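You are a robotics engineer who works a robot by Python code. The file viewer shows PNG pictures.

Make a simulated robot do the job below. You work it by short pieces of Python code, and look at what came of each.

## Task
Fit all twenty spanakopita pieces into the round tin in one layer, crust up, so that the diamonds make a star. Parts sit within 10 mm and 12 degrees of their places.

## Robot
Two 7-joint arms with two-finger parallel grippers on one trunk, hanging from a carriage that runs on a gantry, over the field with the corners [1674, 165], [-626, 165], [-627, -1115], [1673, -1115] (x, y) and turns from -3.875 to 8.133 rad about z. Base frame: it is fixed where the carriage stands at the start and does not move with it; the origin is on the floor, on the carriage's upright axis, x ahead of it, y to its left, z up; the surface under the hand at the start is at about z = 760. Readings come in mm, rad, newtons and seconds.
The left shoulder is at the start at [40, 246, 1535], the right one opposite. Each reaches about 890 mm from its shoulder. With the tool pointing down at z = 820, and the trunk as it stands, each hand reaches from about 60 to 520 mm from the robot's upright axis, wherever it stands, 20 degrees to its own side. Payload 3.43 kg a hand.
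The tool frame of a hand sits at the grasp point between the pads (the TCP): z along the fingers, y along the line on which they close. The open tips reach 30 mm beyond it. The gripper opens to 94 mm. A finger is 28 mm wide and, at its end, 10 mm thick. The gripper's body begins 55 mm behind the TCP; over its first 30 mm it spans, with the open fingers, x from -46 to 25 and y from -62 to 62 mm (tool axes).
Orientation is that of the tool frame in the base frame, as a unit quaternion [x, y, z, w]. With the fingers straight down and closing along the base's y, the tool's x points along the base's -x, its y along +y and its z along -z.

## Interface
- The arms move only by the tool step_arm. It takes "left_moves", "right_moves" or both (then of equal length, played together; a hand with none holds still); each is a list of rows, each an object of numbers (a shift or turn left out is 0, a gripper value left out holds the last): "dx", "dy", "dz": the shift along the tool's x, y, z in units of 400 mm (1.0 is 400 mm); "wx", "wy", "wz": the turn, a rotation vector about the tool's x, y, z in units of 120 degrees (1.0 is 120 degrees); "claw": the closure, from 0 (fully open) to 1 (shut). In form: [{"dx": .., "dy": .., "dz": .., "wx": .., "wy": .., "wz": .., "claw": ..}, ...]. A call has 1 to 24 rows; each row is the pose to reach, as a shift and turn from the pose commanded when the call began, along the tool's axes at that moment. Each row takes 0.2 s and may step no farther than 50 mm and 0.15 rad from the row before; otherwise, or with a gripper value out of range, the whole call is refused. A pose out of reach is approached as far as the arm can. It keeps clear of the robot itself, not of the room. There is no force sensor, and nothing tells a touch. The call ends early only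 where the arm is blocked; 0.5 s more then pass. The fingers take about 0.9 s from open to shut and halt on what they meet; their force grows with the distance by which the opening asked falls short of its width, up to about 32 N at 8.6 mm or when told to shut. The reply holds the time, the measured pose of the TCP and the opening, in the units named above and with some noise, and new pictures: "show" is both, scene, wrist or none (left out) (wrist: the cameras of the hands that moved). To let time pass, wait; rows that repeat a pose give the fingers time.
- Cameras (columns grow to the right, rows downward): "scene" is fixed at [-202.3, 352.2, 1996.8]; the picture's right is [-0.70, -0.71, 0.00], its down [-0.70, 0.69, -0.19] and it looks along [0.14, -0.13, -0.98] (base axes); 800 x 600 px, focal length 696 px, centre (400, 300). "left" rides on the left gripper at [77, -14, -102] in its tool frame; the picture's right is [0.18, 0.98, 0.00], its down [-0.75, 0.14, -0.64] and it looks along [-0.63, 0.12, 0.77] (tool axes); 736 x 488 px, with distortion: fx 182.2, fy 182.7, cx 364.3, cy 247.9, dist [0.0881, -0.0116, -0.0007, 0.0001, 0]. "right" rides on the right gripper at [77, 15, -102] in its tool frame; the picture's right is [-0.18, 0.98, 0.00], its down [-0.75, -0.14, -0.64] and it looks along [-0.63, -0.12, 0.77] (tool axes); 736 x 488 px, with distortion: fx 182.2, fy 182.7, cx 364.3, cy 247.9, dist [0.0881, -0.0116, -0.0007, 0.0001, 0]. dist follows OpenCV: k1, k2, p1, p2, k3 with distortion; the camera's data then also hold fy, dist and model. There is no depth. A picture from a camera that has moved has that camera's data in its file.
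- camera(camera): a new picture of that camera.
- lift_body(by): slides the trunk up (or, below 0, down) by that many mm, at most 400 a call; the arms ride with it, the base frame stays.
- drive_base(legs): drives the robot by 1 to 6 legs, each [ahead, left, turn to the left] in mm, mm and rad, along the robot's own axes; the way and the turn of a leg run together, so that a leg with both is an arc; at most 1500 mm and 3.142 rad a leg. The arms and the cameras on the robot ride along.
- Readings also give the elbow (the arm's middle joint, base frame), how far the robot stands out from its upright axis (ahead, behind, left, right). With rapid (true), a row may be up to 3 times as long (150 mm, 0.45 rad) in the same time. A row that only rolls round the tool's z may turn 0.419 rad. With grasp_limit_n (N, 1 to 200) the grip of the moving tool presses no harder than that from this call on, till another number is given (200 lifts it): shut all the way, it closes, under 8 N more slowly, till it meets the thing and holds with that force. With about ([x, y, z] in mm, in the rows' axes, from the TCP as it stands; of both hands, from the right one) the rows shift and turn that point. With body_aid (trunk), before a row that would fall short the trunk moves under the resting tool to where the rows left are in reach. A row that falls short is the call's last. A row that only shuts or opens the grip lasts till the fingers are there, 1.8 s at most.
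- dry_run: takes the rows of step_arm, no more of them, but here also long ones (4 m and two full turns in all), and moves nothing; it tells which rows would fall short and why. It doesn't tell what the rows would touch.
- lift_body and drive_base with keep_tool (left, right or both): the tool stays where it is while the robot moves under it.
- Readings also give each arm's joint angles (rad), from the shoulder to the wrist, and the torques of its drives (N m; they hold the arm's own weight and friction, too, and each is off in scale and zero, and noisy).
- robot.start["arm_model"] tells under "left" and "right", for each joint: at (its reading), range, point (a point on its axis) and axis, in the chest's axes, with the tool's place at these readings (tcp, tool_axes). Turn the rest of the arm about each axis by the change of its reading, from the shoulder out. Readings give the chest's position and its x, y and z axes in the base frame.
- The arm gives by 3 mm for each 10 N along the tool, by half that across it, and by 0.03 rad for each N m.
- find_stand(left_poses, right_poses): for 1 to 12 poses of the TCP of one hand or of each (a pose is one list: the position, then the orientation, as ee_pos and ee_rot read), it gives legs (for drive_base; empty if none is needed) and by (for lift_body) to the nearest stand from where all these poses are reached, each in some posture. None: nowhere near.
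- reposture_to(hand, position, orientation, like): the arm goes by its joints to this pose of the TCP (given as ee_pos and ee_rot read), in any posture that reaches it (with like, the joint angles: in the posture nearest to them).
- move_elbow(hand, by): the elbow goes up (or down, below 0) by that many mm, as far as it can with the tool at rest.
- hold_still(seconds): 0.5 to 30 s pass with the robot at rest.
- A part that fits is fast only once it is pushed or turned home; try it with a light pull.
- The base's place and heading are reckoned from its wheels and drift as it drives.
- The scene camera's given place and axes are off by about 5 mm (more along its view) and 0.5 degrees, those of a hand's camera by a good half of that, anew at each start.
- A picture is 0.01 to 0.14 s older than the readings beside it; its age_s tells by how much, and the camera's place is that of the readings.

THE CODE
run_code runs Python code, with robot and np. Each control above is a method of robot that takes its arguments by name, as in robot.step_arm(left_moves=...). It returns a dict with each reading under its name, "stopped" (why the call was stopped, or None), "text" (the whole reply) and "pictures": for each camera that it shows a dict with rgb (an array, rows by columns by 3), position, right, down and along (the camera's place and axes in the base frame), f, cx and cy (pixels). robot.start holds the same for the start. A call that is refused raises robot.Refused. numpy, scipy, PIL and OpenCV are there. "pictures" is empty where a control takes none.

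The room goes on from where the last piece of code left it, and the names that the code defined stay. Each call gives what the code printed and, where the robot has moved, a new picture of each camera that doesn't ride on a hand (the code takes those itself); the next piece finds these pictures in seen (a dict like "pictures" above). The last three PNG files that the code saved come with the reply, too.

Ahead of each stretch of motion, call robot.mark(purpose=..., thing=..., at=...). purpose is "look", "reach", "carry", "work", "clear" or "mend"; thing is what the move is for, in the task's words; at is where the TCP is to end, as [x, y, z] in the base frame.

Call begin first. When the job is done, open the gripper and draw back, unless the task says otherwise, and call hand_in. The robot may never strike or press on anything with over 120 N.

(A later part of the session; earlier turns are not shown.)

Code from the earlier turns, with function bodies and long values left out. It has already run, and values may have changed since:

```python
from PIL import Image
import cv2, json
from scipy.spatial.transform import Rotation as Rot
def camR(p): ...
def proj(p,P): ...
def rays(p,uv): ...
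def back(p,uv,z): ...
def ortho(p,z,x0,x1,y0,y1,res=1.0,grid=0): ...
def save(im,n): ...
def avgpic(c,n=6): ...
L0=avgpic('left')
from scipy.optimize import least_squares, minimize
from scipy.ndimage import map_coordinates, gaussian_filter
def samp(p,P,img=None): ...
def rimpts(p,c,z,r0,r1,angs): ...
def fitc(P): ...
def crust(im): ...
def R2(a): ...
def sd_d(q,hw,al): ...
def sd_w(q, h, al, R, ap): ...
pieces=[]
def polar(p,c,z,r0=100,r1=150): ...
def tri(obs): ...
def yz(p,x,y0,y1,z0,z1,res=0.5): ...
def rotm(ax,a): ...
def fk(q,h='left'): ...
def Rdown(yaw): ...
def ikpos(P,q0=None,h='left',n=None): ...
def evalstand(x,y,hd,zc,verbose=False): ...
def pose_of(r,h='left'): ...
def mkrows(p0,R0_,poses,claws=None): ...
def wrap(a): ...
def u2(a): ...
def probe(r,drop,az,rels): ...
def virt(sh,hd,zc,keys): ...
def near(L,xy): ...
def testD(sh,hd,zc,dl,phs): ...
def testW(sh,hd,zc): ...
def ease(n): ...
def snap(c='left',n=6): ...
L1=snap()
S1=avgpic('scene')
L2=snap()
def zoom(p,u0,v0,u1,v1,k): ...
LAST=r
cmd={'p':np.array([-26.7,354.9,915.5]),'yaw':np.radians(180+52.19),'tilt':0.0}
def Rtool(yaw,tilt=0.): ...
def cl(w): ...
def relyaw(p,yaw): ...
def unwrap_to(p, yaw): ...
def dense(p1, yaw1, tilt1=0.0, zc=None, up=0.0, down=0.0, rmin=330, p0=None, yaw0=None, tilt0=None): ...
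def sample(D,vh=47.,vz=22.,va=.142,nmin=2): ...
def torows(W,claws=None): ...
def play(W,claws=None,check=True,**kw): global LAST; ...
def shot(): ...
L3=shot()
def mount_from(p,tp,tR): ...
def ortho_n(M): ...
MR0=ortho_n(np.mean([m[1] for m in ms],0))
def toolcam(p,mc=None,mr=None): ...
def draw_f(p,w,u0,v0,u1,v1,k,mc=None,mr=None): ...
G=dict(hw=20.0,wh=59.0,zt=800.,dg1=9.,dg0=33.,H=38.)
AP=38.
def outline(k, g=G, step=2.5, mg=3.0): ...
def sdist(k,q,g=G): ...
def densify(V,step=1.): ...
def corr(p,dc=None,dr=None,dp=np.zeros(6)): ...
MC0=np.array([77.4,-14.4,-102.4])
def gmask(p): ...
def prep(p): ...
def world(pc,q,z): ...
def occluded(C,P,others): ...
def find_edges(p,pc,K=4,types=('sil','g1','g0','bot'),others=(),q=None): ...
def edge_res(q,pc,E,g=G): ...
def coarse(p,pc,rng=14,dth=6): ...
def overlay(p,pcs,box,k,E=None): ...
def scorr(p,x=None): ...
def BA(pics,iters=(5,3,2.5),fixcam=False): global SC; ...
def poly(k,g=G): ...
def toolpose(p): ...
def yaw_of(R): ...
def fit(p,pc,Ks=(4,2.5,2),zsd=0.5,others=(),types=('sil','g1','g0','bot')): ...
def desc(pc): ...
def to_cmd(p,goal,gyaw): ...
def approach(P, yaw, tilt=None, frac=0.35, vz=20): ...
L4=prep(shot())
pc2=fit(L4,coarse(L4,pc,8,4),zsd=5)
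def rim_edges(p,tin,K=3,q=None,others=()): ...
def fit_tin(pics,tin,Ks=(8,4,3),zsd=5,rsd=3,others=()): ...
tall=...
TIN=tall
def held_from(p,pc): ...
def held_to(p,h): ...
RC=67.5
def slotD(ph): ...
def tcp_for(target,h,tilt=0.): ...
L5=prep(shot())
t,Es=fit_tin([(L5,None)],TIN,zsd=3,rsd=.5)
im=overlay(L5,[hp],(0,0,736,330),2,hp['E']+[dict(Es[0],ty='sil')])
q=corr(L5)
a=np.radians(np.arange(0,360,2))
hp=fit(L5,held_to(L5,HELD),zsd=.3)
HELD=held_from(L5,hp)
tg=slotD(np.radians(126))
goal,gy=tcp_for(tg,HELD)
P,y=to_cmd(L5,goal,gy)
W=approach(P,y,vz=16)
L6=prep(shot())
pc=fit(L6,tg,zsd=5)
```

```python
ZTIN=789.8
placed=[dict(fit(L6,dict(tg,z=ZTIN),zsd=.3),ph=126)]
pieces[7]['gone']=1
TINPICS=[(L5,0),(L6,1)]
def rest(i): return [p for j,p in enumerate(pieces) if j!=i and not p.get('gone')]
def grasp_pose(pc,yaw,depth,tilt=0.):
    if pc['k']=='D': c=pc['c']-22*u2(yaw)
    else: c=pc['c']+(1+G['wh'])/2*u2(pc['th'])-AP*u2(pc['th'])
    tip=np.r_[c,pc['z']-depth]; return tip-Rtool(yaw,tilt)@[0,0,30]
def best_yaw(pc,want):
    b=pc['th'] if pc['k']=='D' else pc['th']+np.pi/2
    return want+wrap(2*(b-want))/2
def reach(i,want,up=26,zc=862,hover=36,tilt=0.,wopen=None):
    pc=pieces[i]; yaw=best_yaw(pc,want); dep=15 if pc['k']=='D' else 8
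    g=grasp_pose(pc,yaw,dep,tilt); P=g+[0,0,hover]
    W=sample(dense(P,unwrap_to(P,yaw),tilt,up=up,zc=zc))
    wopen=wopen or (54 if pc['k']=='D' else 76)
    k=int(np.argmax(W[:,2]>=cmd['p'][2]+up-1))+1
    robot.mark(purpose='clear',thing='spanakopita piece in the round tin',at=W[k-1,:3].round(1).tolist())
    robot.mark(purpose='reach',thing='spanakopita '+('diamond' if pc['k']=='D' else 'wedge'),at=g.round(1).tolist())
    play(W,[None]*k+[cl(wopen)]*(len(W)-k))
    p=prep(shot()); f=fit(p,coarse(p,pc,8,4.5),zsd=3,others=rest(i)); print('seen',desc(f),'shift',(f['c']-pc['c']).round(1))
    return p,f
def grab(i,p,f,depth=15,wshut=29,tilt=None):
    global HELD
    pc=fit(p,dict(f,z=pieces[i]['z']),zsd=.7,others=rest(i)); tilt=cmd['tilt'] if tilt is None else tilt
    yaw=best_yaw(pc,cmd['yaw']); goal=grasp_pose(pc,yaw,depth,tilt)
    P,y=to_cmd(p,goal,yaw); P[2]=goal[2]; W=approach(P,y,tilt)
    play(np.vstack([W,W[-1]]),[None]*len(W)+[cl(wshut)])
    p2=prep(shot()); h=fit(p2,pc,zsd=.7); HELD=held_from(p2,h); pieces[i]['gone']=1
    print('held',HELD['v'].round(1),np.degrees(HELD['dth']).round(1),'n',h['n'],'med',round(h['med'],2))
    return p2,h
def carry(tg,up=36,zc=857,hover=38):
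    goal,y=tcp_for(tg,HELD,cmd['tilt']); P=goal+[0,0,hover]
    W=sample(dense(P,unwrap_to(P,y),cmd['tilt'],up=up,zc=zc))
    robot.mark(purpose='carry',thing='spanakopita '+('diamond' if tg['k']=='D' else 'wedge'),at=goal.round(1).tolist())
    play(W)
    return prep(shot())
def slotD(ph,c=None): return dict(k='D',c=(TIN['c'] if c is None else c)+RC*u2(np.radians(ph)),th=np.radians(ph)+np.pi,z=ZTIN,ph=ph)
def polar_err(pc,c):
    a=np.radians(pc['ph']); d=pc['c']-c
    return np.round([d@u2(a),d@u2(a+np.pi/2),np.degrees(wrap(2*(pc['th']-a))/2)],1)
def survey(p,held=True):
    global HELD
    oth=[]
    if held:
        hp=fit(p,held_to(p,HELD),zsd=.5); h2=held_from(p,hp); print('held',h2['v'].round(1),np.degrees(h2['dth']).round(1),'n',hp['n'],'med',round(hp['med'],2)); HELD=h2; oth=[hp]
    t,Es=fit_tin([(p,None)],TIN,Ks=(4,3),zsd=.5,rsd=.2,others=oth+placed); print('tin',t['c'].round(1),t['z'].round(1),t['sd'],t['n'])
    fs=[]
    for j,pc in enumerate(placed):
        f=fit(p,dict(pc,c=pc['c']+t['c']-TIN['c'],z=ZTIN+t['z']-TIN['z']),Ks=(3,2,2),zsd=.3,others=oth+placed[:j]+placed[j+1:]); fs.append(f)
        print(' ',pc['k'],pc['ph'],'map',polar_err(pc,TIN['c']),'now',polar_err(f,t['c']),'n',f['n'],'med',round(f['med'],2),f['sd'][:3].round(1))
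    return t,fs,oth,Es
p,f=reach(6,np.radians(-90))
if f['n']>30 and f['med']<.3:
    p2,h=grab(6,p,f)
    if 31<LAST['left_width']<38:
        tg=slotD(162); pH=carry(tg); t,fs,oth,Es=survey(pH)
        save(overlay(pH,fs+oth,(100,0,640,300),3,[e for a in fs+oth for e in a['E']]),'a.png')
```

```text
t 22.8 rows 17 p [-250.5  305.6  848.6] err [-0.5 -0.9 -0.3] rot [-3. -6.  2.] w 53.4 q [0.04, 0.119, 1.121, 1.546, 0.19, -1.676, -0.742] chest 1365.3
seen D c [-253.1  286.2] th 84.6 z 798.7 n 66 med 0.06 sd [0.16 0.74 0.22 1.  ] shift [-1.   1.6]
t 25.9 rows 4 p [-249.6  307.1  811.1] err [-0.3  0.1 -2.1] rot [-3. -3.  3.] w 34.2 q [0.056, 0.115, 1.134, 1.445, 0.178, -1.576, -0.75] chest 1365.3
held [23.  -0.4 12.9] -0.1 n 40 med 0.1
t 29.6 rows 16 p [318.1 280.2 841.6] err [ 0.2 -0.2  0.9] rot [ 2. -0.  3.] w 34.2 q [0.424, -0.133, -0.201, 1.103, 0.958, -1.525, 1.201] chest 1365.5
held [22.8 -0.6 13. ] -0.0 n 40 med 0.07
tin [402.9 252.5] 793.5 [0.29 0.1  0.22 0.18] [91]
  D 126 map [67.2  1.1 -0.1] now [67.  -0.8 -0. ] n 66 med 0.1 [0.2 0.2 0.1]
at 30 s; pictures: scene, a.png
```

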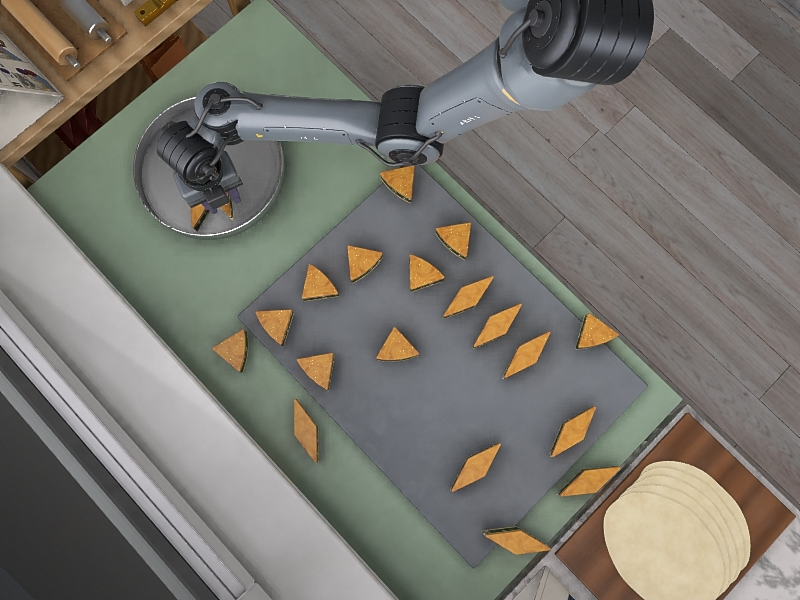

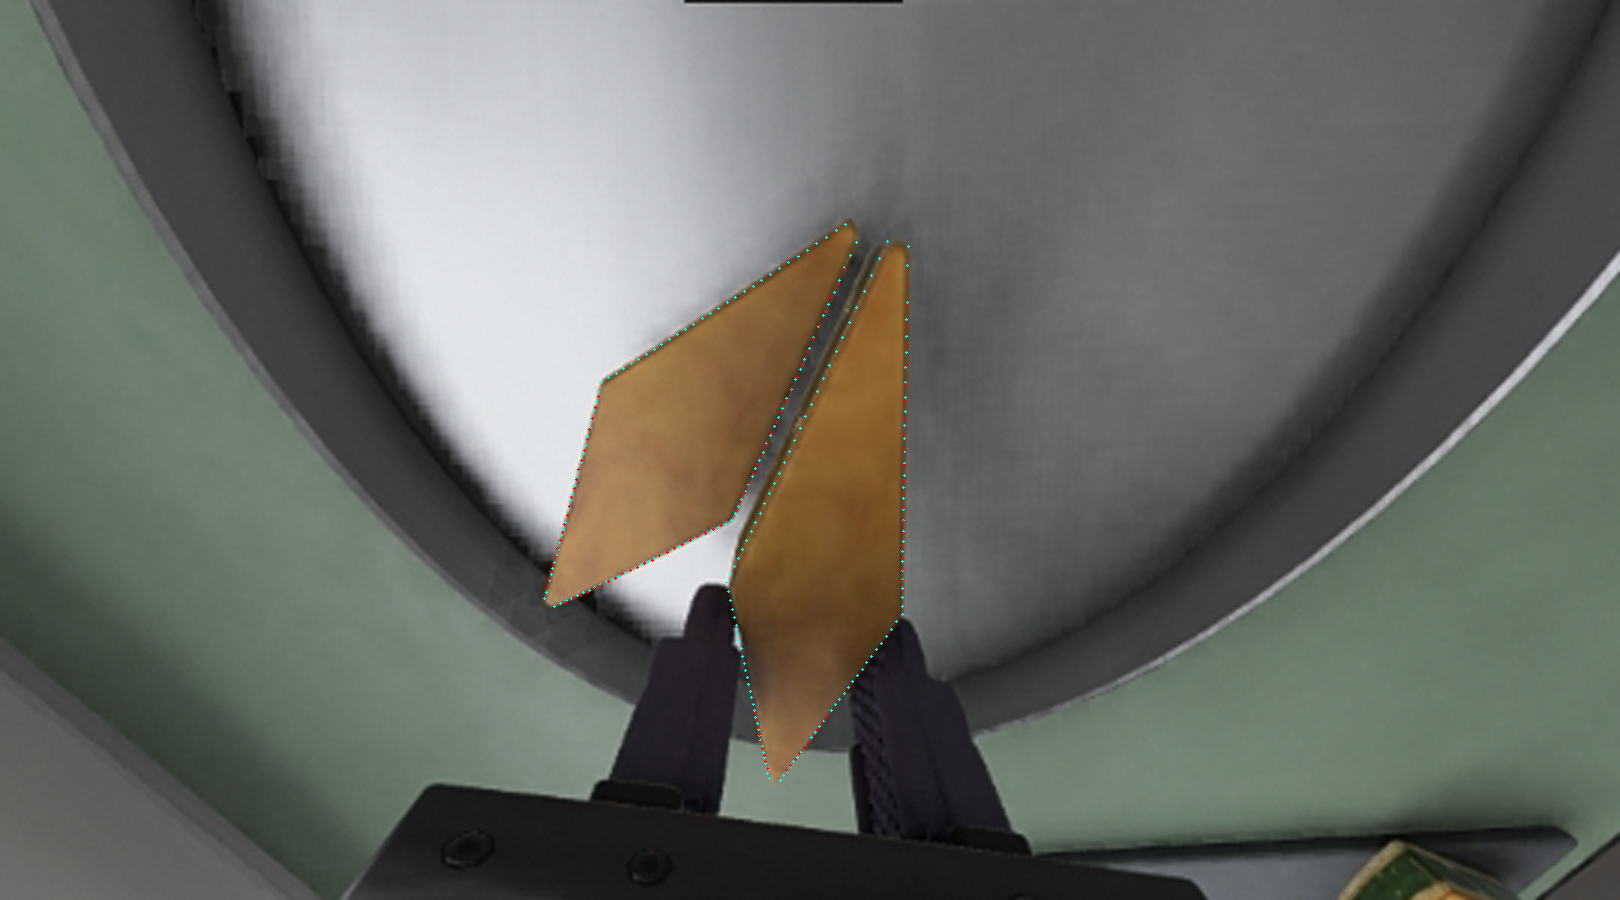

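```python
RIN=135.2
def gap(a,b):
    A=world(a,densify(poly(a['k']),2),0)[:,:2]; B=world(b,densify(poly(b['k']),2),0)[:,:2]
    return min(sdist(b['k'],(A-b['c'])@R2(b['th'])).min(),sdist(a['k'],(B-a['c'])@R2(a['th'])).min())
def wallgap(a,c): return RIN-np.linalg.norm(world(a,densify(poly(a['k']),2),0)[:,:2]-c,axis=1).max()
def nbrs(tg,fs,lim): return [f for f in fs if abs(wrap(np.radians(f['ph']-tg['ph'])))<np.radians(lim)]
def planD(ph,t,fs):
    nom=slotD(ph,t['c']); nb=nbrs(nom,fs,40)
    def mk(x): return dict(nom,c=nom['c']+x[:2],th=nom['th']+x[2]/50)
    def cost(x):
        a=mk(x); return (x**2).sum()+sum(1.5*(gap(a,b)-3.55)**2+10*max(0,2.6-gap(a,b))**2 for b in nb)
    s=minimize(cost,np.zeros(3),method='Nelder-Mead',options=dict(xatol=.02,fatol=.002,initial_simplex=np.vstack([np.zeros(3),np.eye(3)*.6])))
    a=mk(s.x); a['z']=ZTIN+t['z']-TIN['z']; print('plan',polar_err(a,t['c']),'gaps',[round(gap(a,b),1) for b in nb]); return a
def putD(pH,t,fs,ph):
    for j,f in enumerate(fs):
        if f['n']>25 and f['med']<.3:
            w=.5; placed[j]['c']=(1-w)*placed[j]['c']+w*(f['c']-t['c']+TIN['c']); placed[j]['th']+=w*wrap(f['th']-placed[j]['th'])
    a=planD(ph,t,fs); goal,gy=tcp_for(a,HELD,cmd['tilt'])
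    P,y=to_cmd(pH,goal,gy); P[2]=goal[2]-a['z']+ZTIN+.3
    W=approach(P,y,frac=.25,vz=15)
    play(np.vstack([W,W[-1]]),[None]*len(W)+[cl(LAST['left_width']+5.5)])
    p=prep(shot()); placed.append(dict(a,c=a['c']-t['c']+TIN['c'],z=ZTIN))
    t2,fs2,_,_=survey(p,False); f=fs2[-1]
    if f['n']>25: placed[-1].update(c=f['c']-t2['c']+TIN['c'],th=f['th'])
    print('gaps',[round(gap(f,b),1) for b in nbrs(f,fs2[:-1],40)])
    TINPICS.extend([(pH,len(placed)-1),(p,len(placed))])
    return p,fs2
def fetchD(i,ph,want=-90):
    global pH,t,fs
    p,f=reach(i,np.radians(want))
    save(overlay(p,[f],(150,0,580,300),3,f['E']),'a.png')
    assert f['n']>30 and f['med']<.3
    p2,h=grab(i,p,f)
    assert 31<LAST['left_width']<38
    pH=carry(slotD(ph)); t,fs,oth,Es=survey(pH)
    save(overlay(pH,fs+oth,(100,0,640,300),3,[e for a in fs+oth for e in a['E']]),'b.png')
pp,fs2=putD(pH,t,fs,162); save(overlay(pp,fs2,(150,0,580,300),3),'c.png')
fetchD(5,198)
```

```text
plan [67.4 -0.2  0.3] gaps [np.float64(3.7)]
t 31.0 rows 5 p [316.2 279.8 802.9] err [ 0.6  0.2 -0.2] rot [0. 2. 2.] w 39.2 q [0.422, -0.192, -0.066, 1.002, 0.855, -1.374, 1.215] chest 1365.5
tin [402.8 252.1] 793.9 [0.36 0.12 0.19 0.19] [73]
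  D 126 map [67.1  0.1 -0.1] now [66.8 -0.9 -0. ] n 81 med 0.08 [0.1 0.1 0.1]
  D 162 map [67.4 -0.2  0.3] now [68.9  0.3 -0.2] n 43 med 0.08 [0.5 0.1 0.1]
gaps [np.float64(4.8)]
t 35.0 rows 18 p [-325.   306.7  849.4] err [-1.1  0.1  0.5] rot [ 4. -1.  2.] w 54.4 q [0.065, 0.239, 1.25, 1.395, 0.234, -1.642, -0.845] chest 1365.5
seen D c [-323.1  283.9] th 89.0 z 798.2 n 66 med 0.04 sd [0.21 0.72 0.22 0.99] shift [ 1.1 -0.7]
t 37.9 rows 4 p [-323.5  306.8  814.1] err [-0.4 -0.2  1.1] rot [ 3. -3. -0.] w 34.3 q [0.084, 0.241, 1.269, 1.285, 0.215, -1.538, -0.853] chest 1365.5
held [22.  -0.3 13.1] 0.1 n 41 med 0.06
t 42.0 rows 18 p [318.7 225.3 841.3] err [-0.3  0.4  0.4] rot [-4.  1.  3.] w 34.3 q [0.333, -0.106, -0.379, 1.232, 1.164, -1.602, 1.777] chest 1365.3
held [22.4 -0.6 13.1] 0.2 n 41 med 0.05
tin [402.1 253.2] 792.8 [0.25 0.16 0.22 0.18] [92]
  D 126 map [67.1  0.1 -0.1] now [66.8 -1.1  0.1] n 66 med 0.07 [0.1 0.2 0.1]
  D 162 map [68.9  0.3 -0.2] now [68.5  0.   0.1] n 66 med 0.09 [0.3 0.1 0.1]
at 42 s; pictures: scene, c.png, a.png, b.png
```

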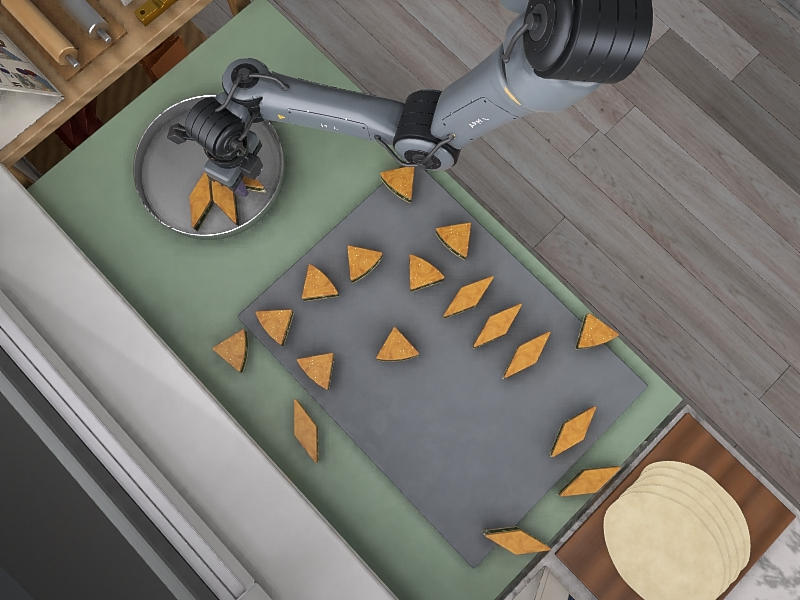

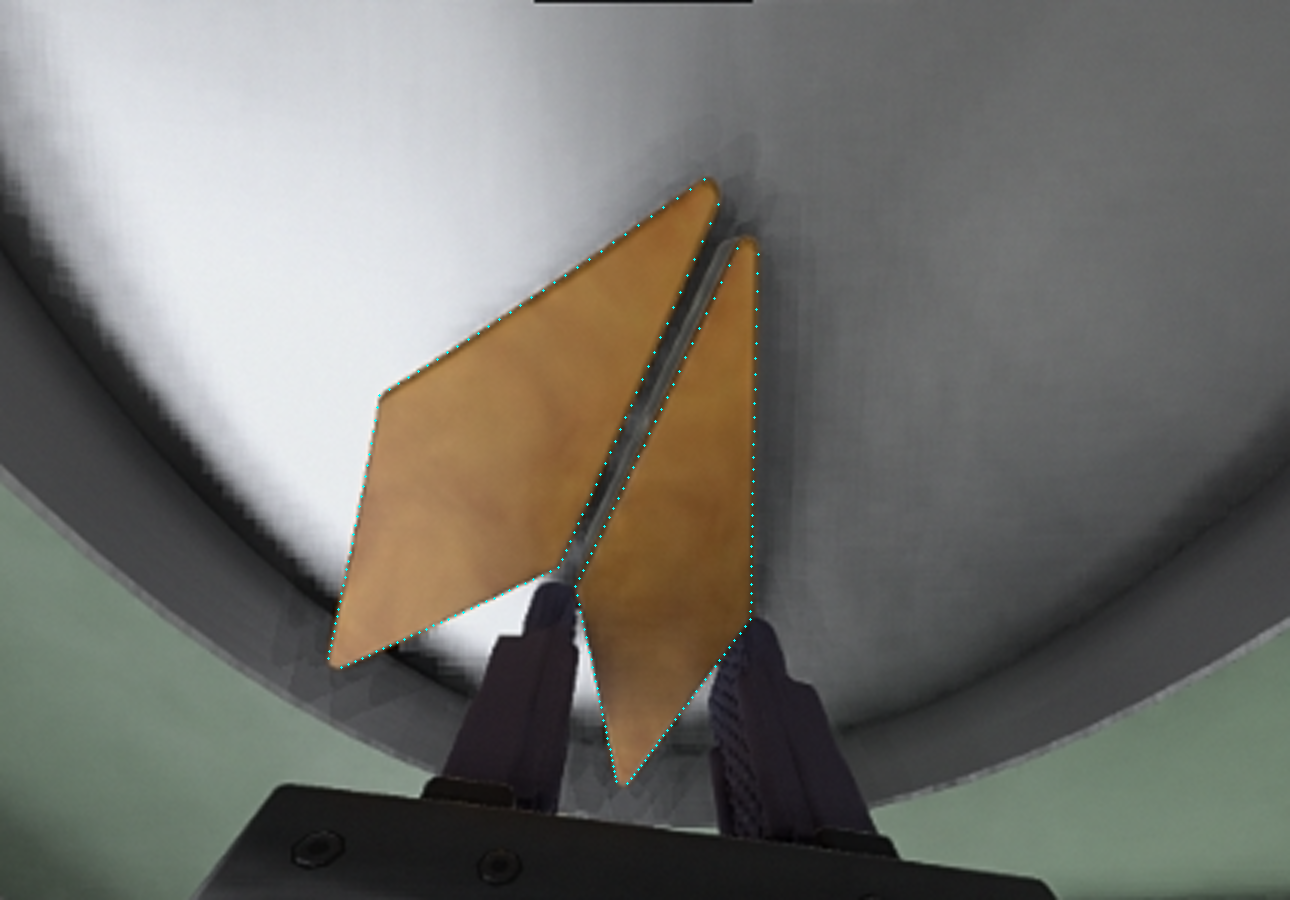

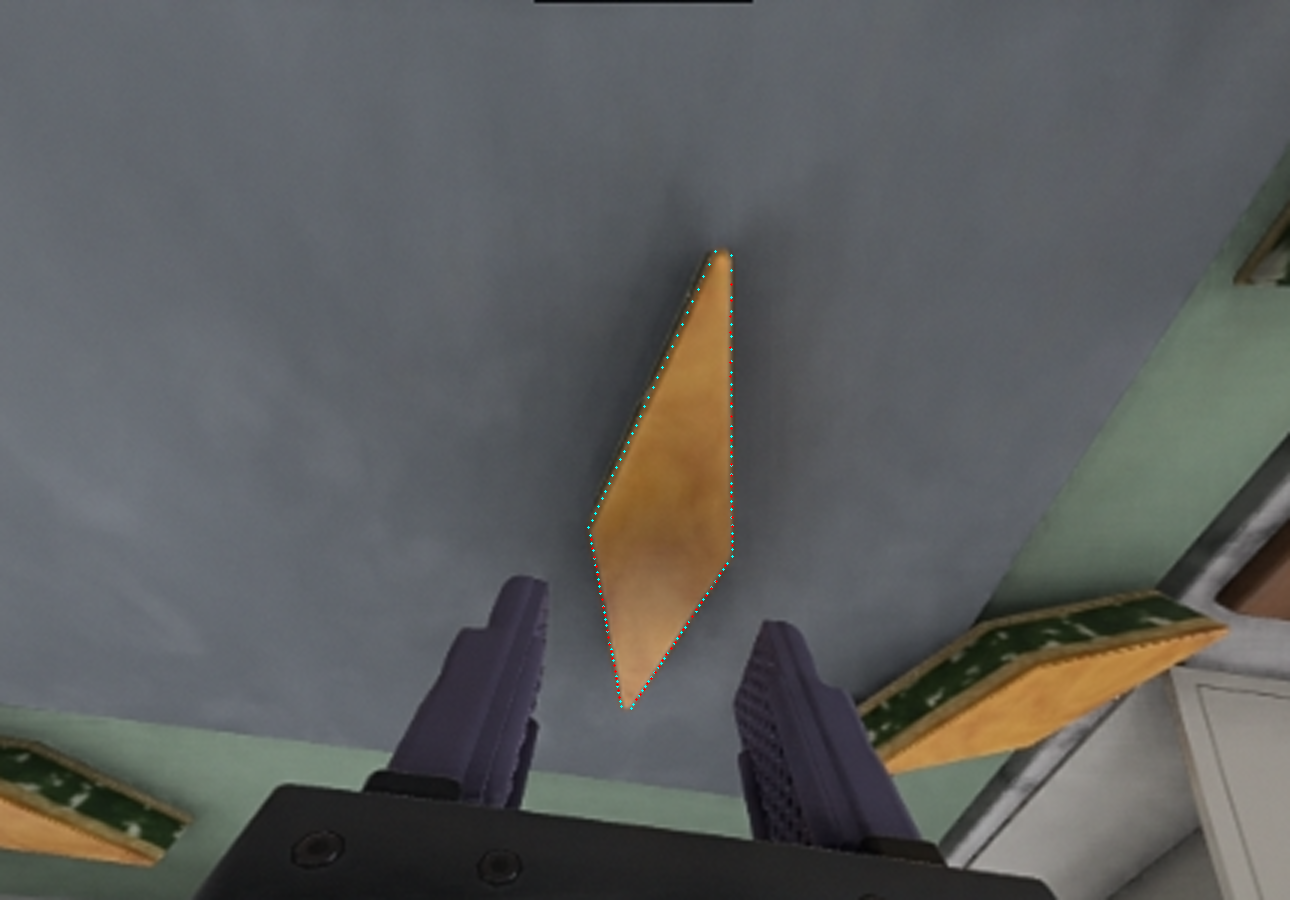

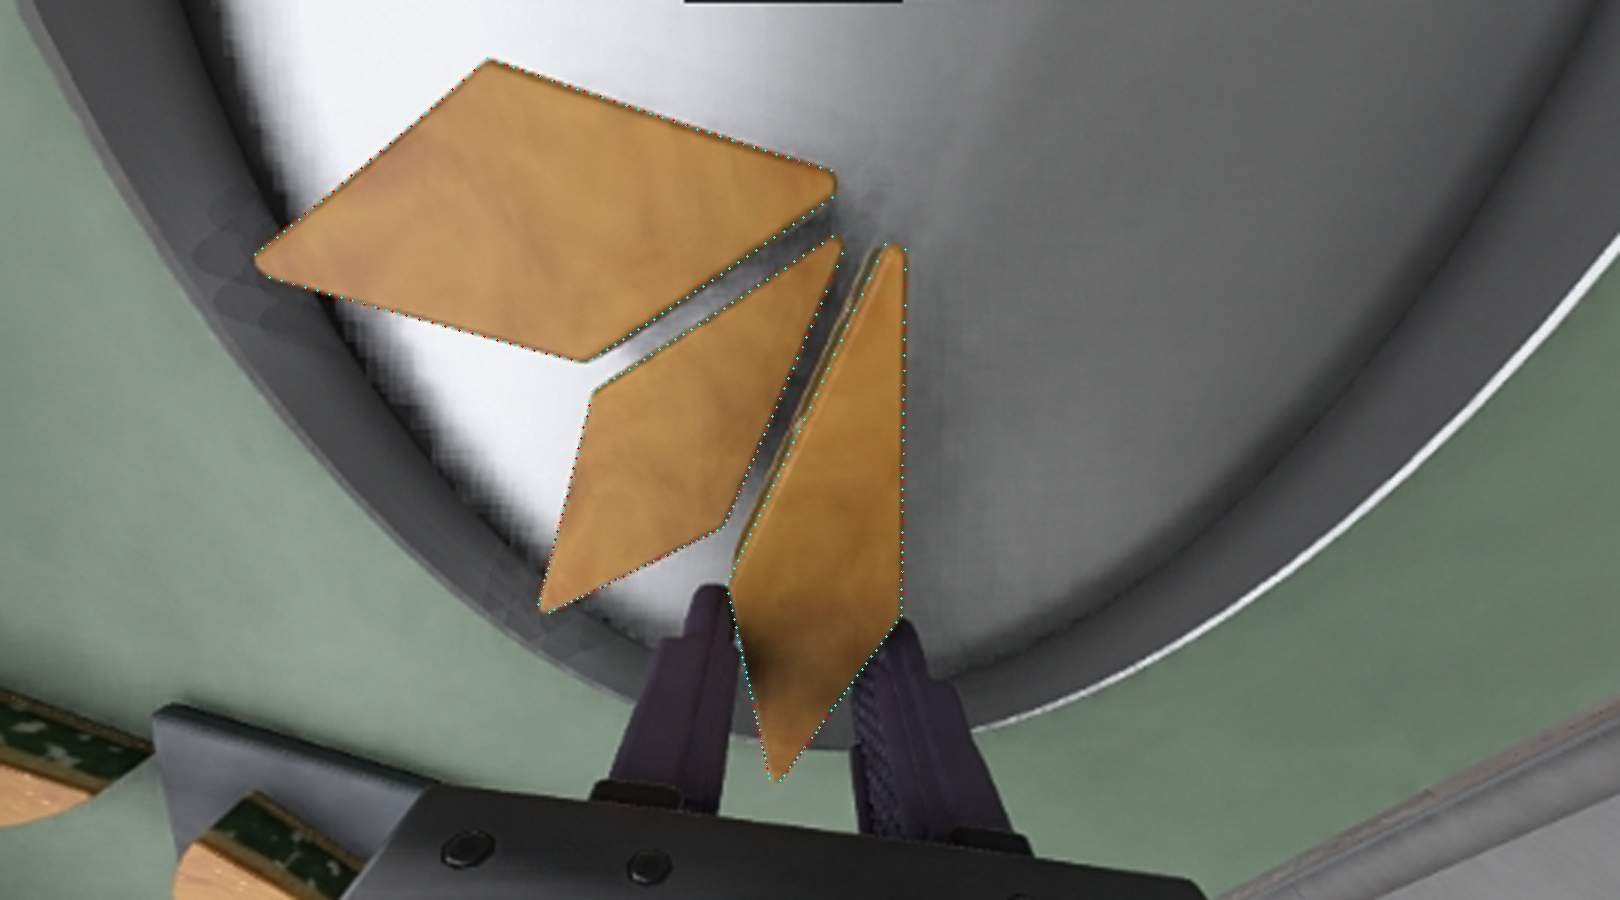

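```python
pp,fs2=putD(pH,t,fs,198); save(overlay(pp,fs2,(150,0,580,300),3),'c.png')
fetchD(12,234)
```

```text
plan [67.4 -0.1  0.1] gaps [np.float64(3.6)]
t 43.9 rows 5 p [315.5 224.5 802.7] err [-1.3 -0.  -0.5] rot [ 2. -2. -2.] w 39.4 q [0.264, -0.145, -0.25, 1.213, 0.801, -1.471, 2.019] chest 1365.1
tin [402.4 253.6] 792.6 [0.32 0.16 0.19 0.19] [74]
  D 126 map [66.9 -0.5  0. ] now [66.7 -1.   0.1] n 54 med 0.09 [0.1 0.2 0.1]
  D 162 map [68.7  0.1 -0.1] now [68.8  0.  -0.1] n 53 med 0.09 [0.4 0.1 0.1]
  D 198 map [67.4 -0.1  0.1] now [68.1 -0.3 -0.3] n 43 med 0.06 [0.4 0.3 0.1]
gaps [np.float64(3.8)]
t 48.3 rows 20 p [-398.8  143.2  849.6] err [ 0.  -0.8  0.7] rot [-3. -3.  1.] w 54.4 q [-0.005, 0.079, 1.707, 1.604, -0.063, -1.688, -0.93] chest 1365.2
seen D c [-399.1  124.7] th 92.9 z 798.2 n 66 med 0.07 sd [0.26 0.73 0.22 1.01] shift [-1.4  2.7]
t 51.3 rows 4 p [-399.1  145.4  813.5] err [-0.1 -0.9  0.5] rot [-4. -2. -2.] w 33.9 q [-0.012, 0.086, 1.696, 1.497, -0.065, -1.587, -0.927] chest 1365.2
held [22.1 -0.  14.6] 0.1 n 44 med 0.12
t 58.4 rows 31 p [351.4 180.9 840.7] err [ 0.1  0.5 -1.7] rot [4. 2. 1.] w 33.9 q [0.325, -0.082, -0.147, 1.253, -1.114, -1.607, -1.831] chest 1365.2
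held [22.6 -0.3 14.6] 0.3 n 41 med 0.05
tin [401.7 251.5] 793.4 [0.15 0.26 0.23 0.18] [92]
  D 126 map [66.9 -0.5  0. ] now [66.7 -1.2 -0. ] n 5 med 0.04 [2.  4.8 1.6]
  D 162 map [68.7  0.1 -0.1] now [68.6 -0.7 -0. ] n 66 med 0.06 [0.2 0.1 0.1]
  D 198 map [68.1 -0.3 -0.3] now [68.  -1.2 -0.4] n 66 med 0.08 [0.3 0.2 0.1]
at 58 s; pictures: scene, c.png, a.png, b.png
```

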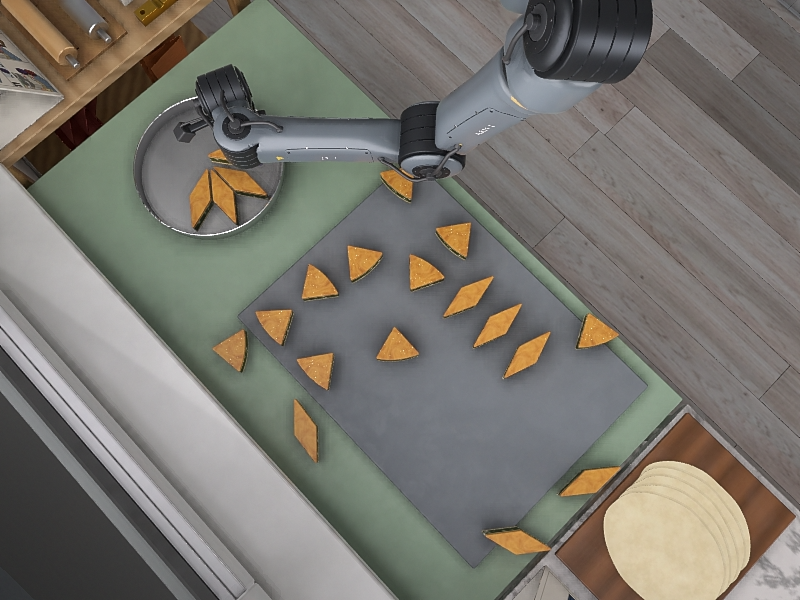

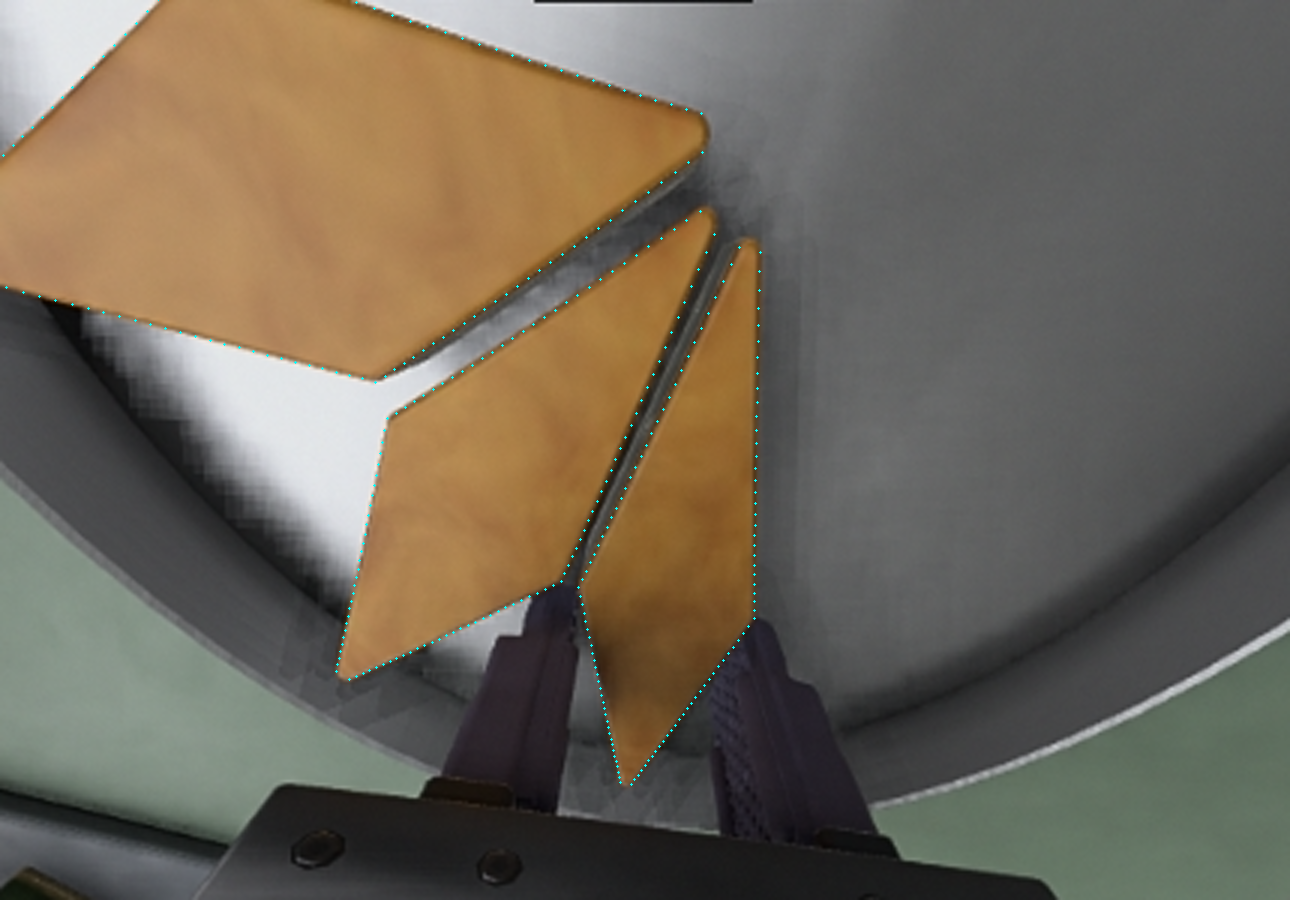

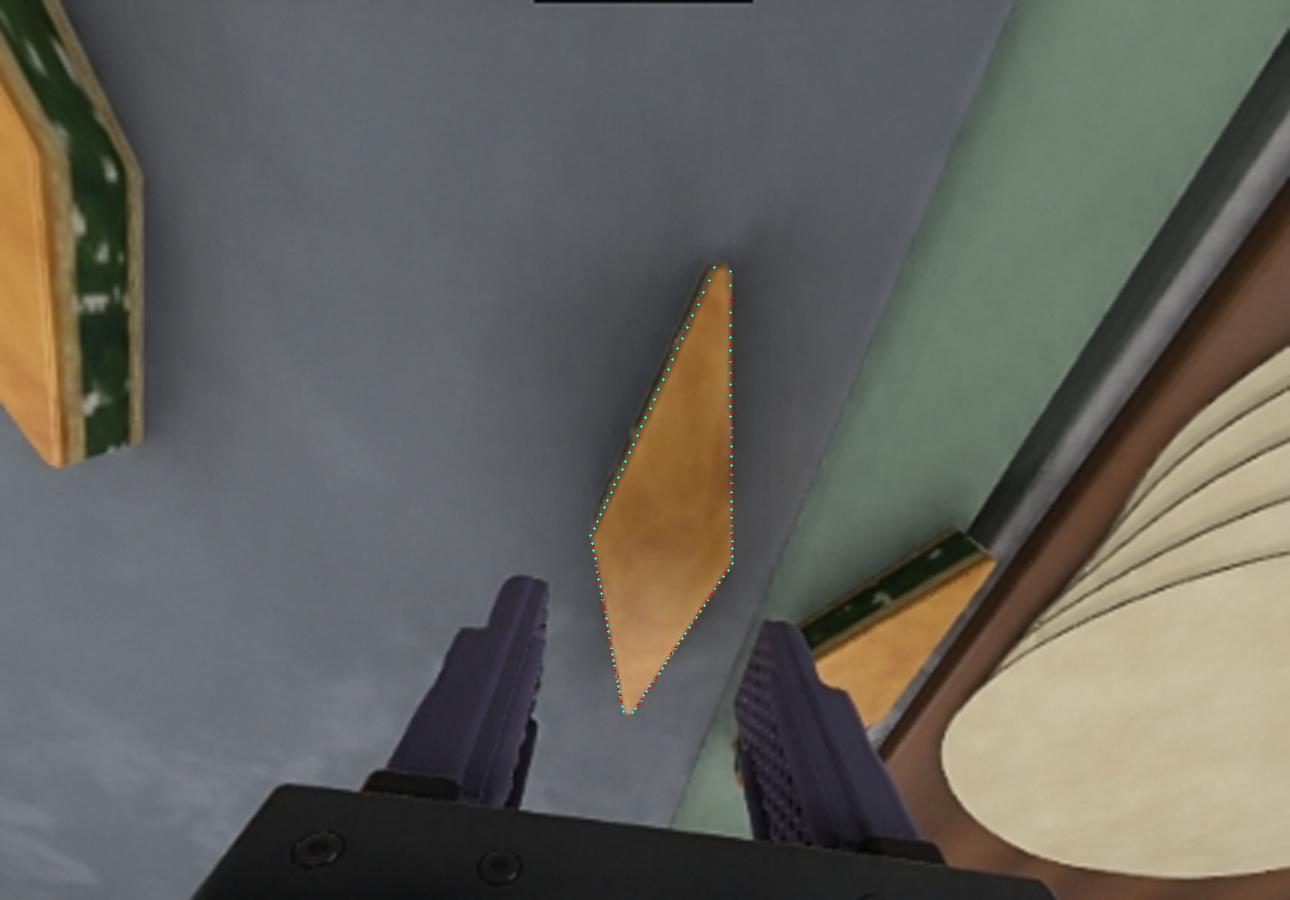

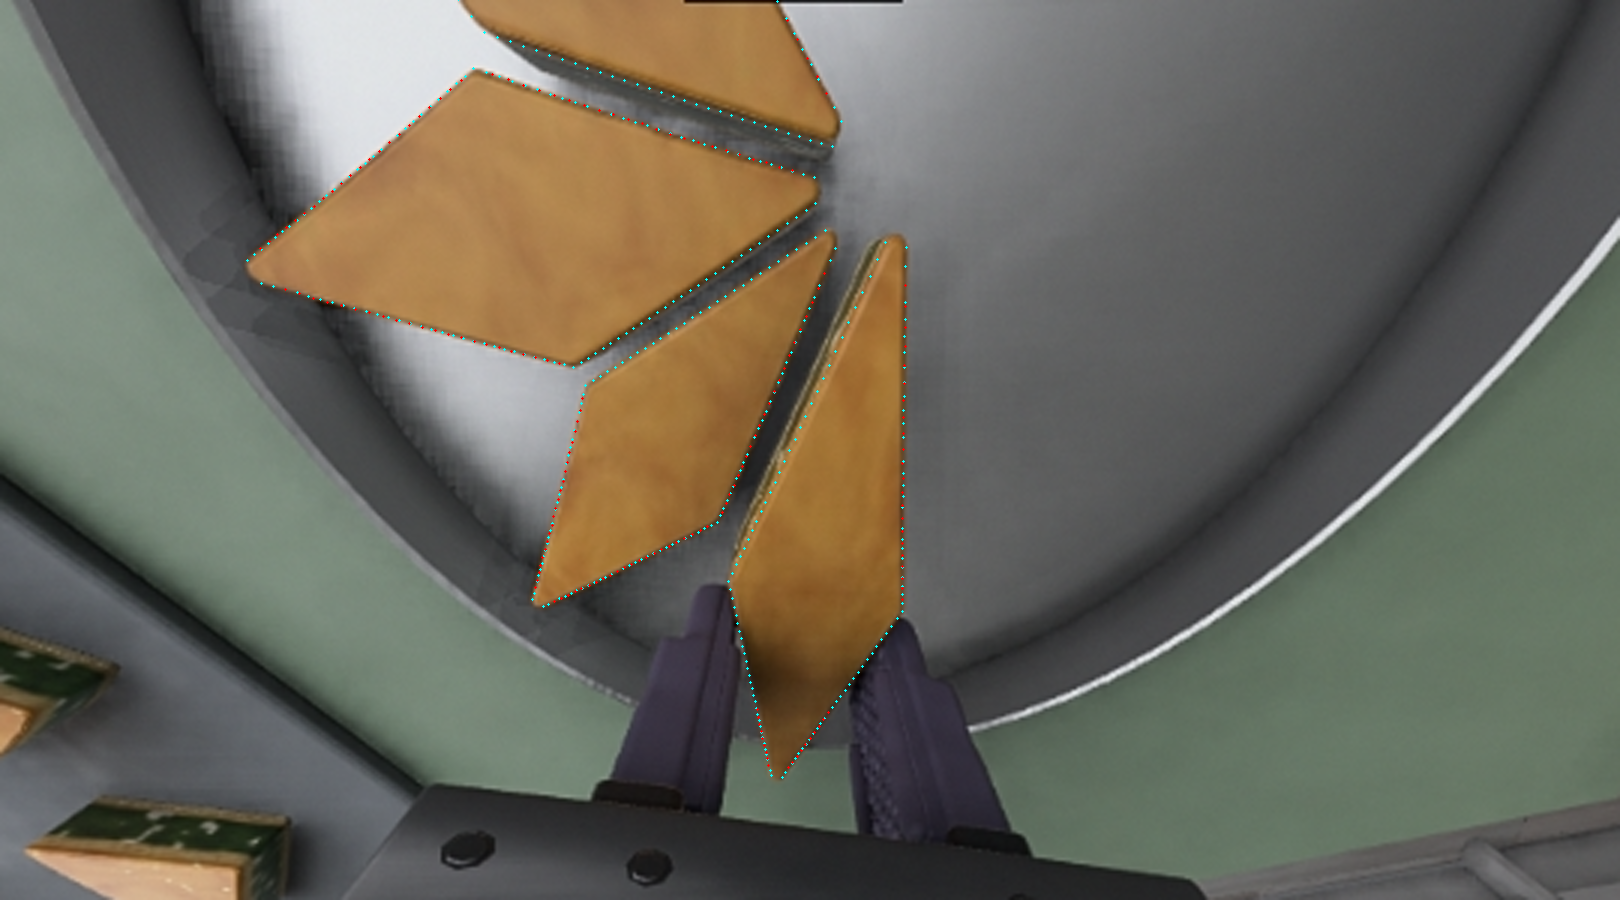

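```python
za=np.array(Image.open('a.png')); rgb=np.zeros((488,736,3),np.uint8); rgb[0:300,150:580]=cv2.resize(za,(430,300),interpolation=cv2.INTER_AREA)
Rq=Rdown(pieces[12]['th']+np.pi); Rq=Rot.from_rotvec([-.003,-.003,.001]).as_matrix()@Rq
pa=dict(L3,rgb=rgb,position=np.array([-398.8,143.2,849.6])+Rq@MC0); pa['right'],pa['down'],pa['along']=(Rq@MR0).T
ims=[]
for z in (760,775,790,805):
    ims.append(np.vstack([ortho(scorr(S1),z,-620,-400,20,260,.6,50),ortho(corr(pa),z,-620,-400,20,260,.6,50)]))
save(np.hstack(ims),'d.png')
```

```text
at 58 s; pictures: d.png
```

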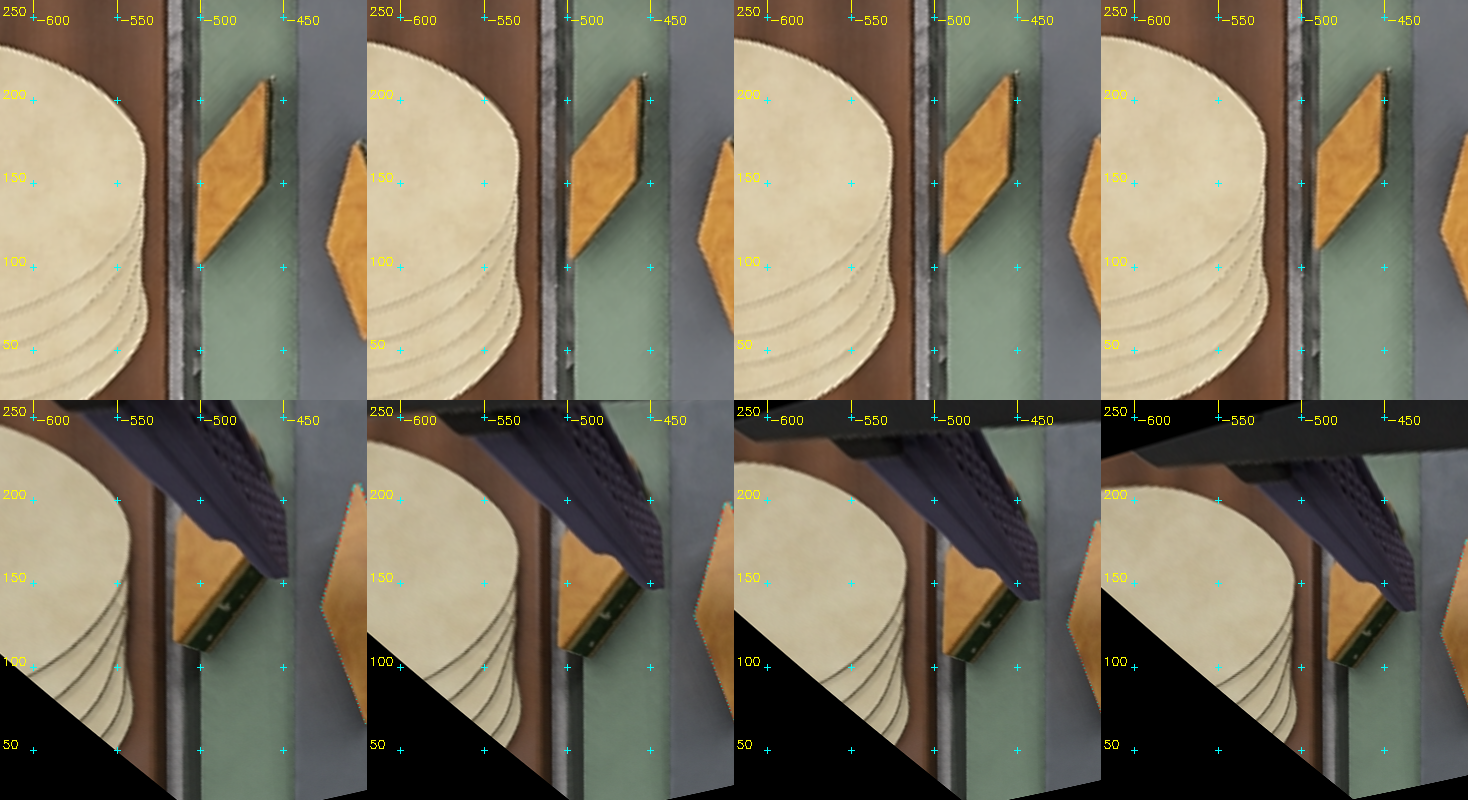

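```python
PICKPICS={}
def fetchD(i,ph,want=-90):
    global pH,t,fs
    p,f=reach(i,np.radians(want)); PICKPICS[i]=[p]
    save(overlay(p,[f],(150,0,580,300),2,f['E']),'a.png')
    assert f['n']>30 and f['med']<.3 and abs(f['z']-pieces[i]['z'])<3
    p2,h=grab(i,p,f); PICKPICS[i].append(p2)
    assert 31<LAST['left_width']<38
    pH=carry(slotD(ph)); t,fs,oth,Es=survey(pH)
    save(overlay(pH,fs+oth,(100,0,640,300),2,[e for a in fs+oth for e in a['E']]),'b.png')
RC=67.1
def sample(D,vh=48.,vz=24.,va=.148,nmin=2):
    d=np.diff(D,axis=0)
    ds=np.maximum(np.sqrt((d[:,0]**2+d[:,1]**2)/vh**2+(d[:,2]/vz)**2),np.hypot(d[:,3],d[:,4])/va)+1e-9
    s=np.r_[0,np.cumsum(ds)]
    for n in range(nmin,80):
        e=ease(n)
        if np.diff(np.r_[0,e]).max()*s[-1]<=1: break
    return np.stack([np.interp(e*s[-1],s,D[:,i]) for i in range(5)],1)
pp,fs2=putD(pH,t,fs,234); save(overlay(pp,fs2,(150,0,580,300),2),'c.png')
print(pieces[10]['c'],pieces[10]['z'])
fetchD(10,270)
```

```text
plan [67.  -0.2  0.3] gaps [np.float64(3.7)]
t 59.8 rows 5 p [348.  179.2 804.9] err [-0.8 -0.5  0.2] rot [4. 2. 2.] w 40.0 q [0.354, 0.014, -0.311, 1.161, -1.009, -1.433, -1.819] chest 1365.2
tin [401.5 252.1] 793.8 [0.18 0.29 0.19 0.19] [75]
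  D 126 map [66.9 -0.5  0. ] now [66.9 -0.5  0. ] n 0 med 9 [5. 5. 4.]
  D 162 map [68.7 -0.3 -0.1] now [68.4 -0.8  0.1] n 57 med 0.13 [0.2 0.1 0.1]
  D 198 map [68.  -0.7 -0.4] now [68.  -0.8 -0.4] n 55 med 0.06 [0.3 0.2 0.1]
  D 234 map [67.  -0.2  0.3] now [67.3 -0.2  0.3] n 48 med 0.07 [0.2 0.4 0.1]
gaps [np.float64(3.6)]
[-475.38445748  161.23984487] 787.0482375232544
Traceback (most recent call last):
  File "code30", line 23, in <module>
    fetchD(10,270)
    ~~~~~~^^^^^^^^
  File "code30", line 5, in fetchD
    p,f=reach(i,np.radians(want)); PICKPICS[i]=[p]
        ~~~~~^^^^^^^^^^^^^^^^^^^^
  File "code26", line 22, in reach
    play(W,[None]*k+[cl(wopen)]*(len(W)-k))
    ~~~~^^^^^^^^^^^^^^^^^^^^^^^^^^^^^^^^^^^
  File "code18", line 53, in play
    if not t.startswith('every'): raise RuntimeError(t)
                                  ^^^^^^^^^^^^^^^^^^^^^
RuntimeError: left hand would fall short: row 21, 22, 23, 24 (row 21: joint 1, 7 at its end (1 is at the shoulder); short by 16.0 mm and 1.326 rad; another posture of the arm reaches the last pose; with body_aid the robot looks for a place from which the rows are in reach)
at 60 s; pictures: scene, c.png
```

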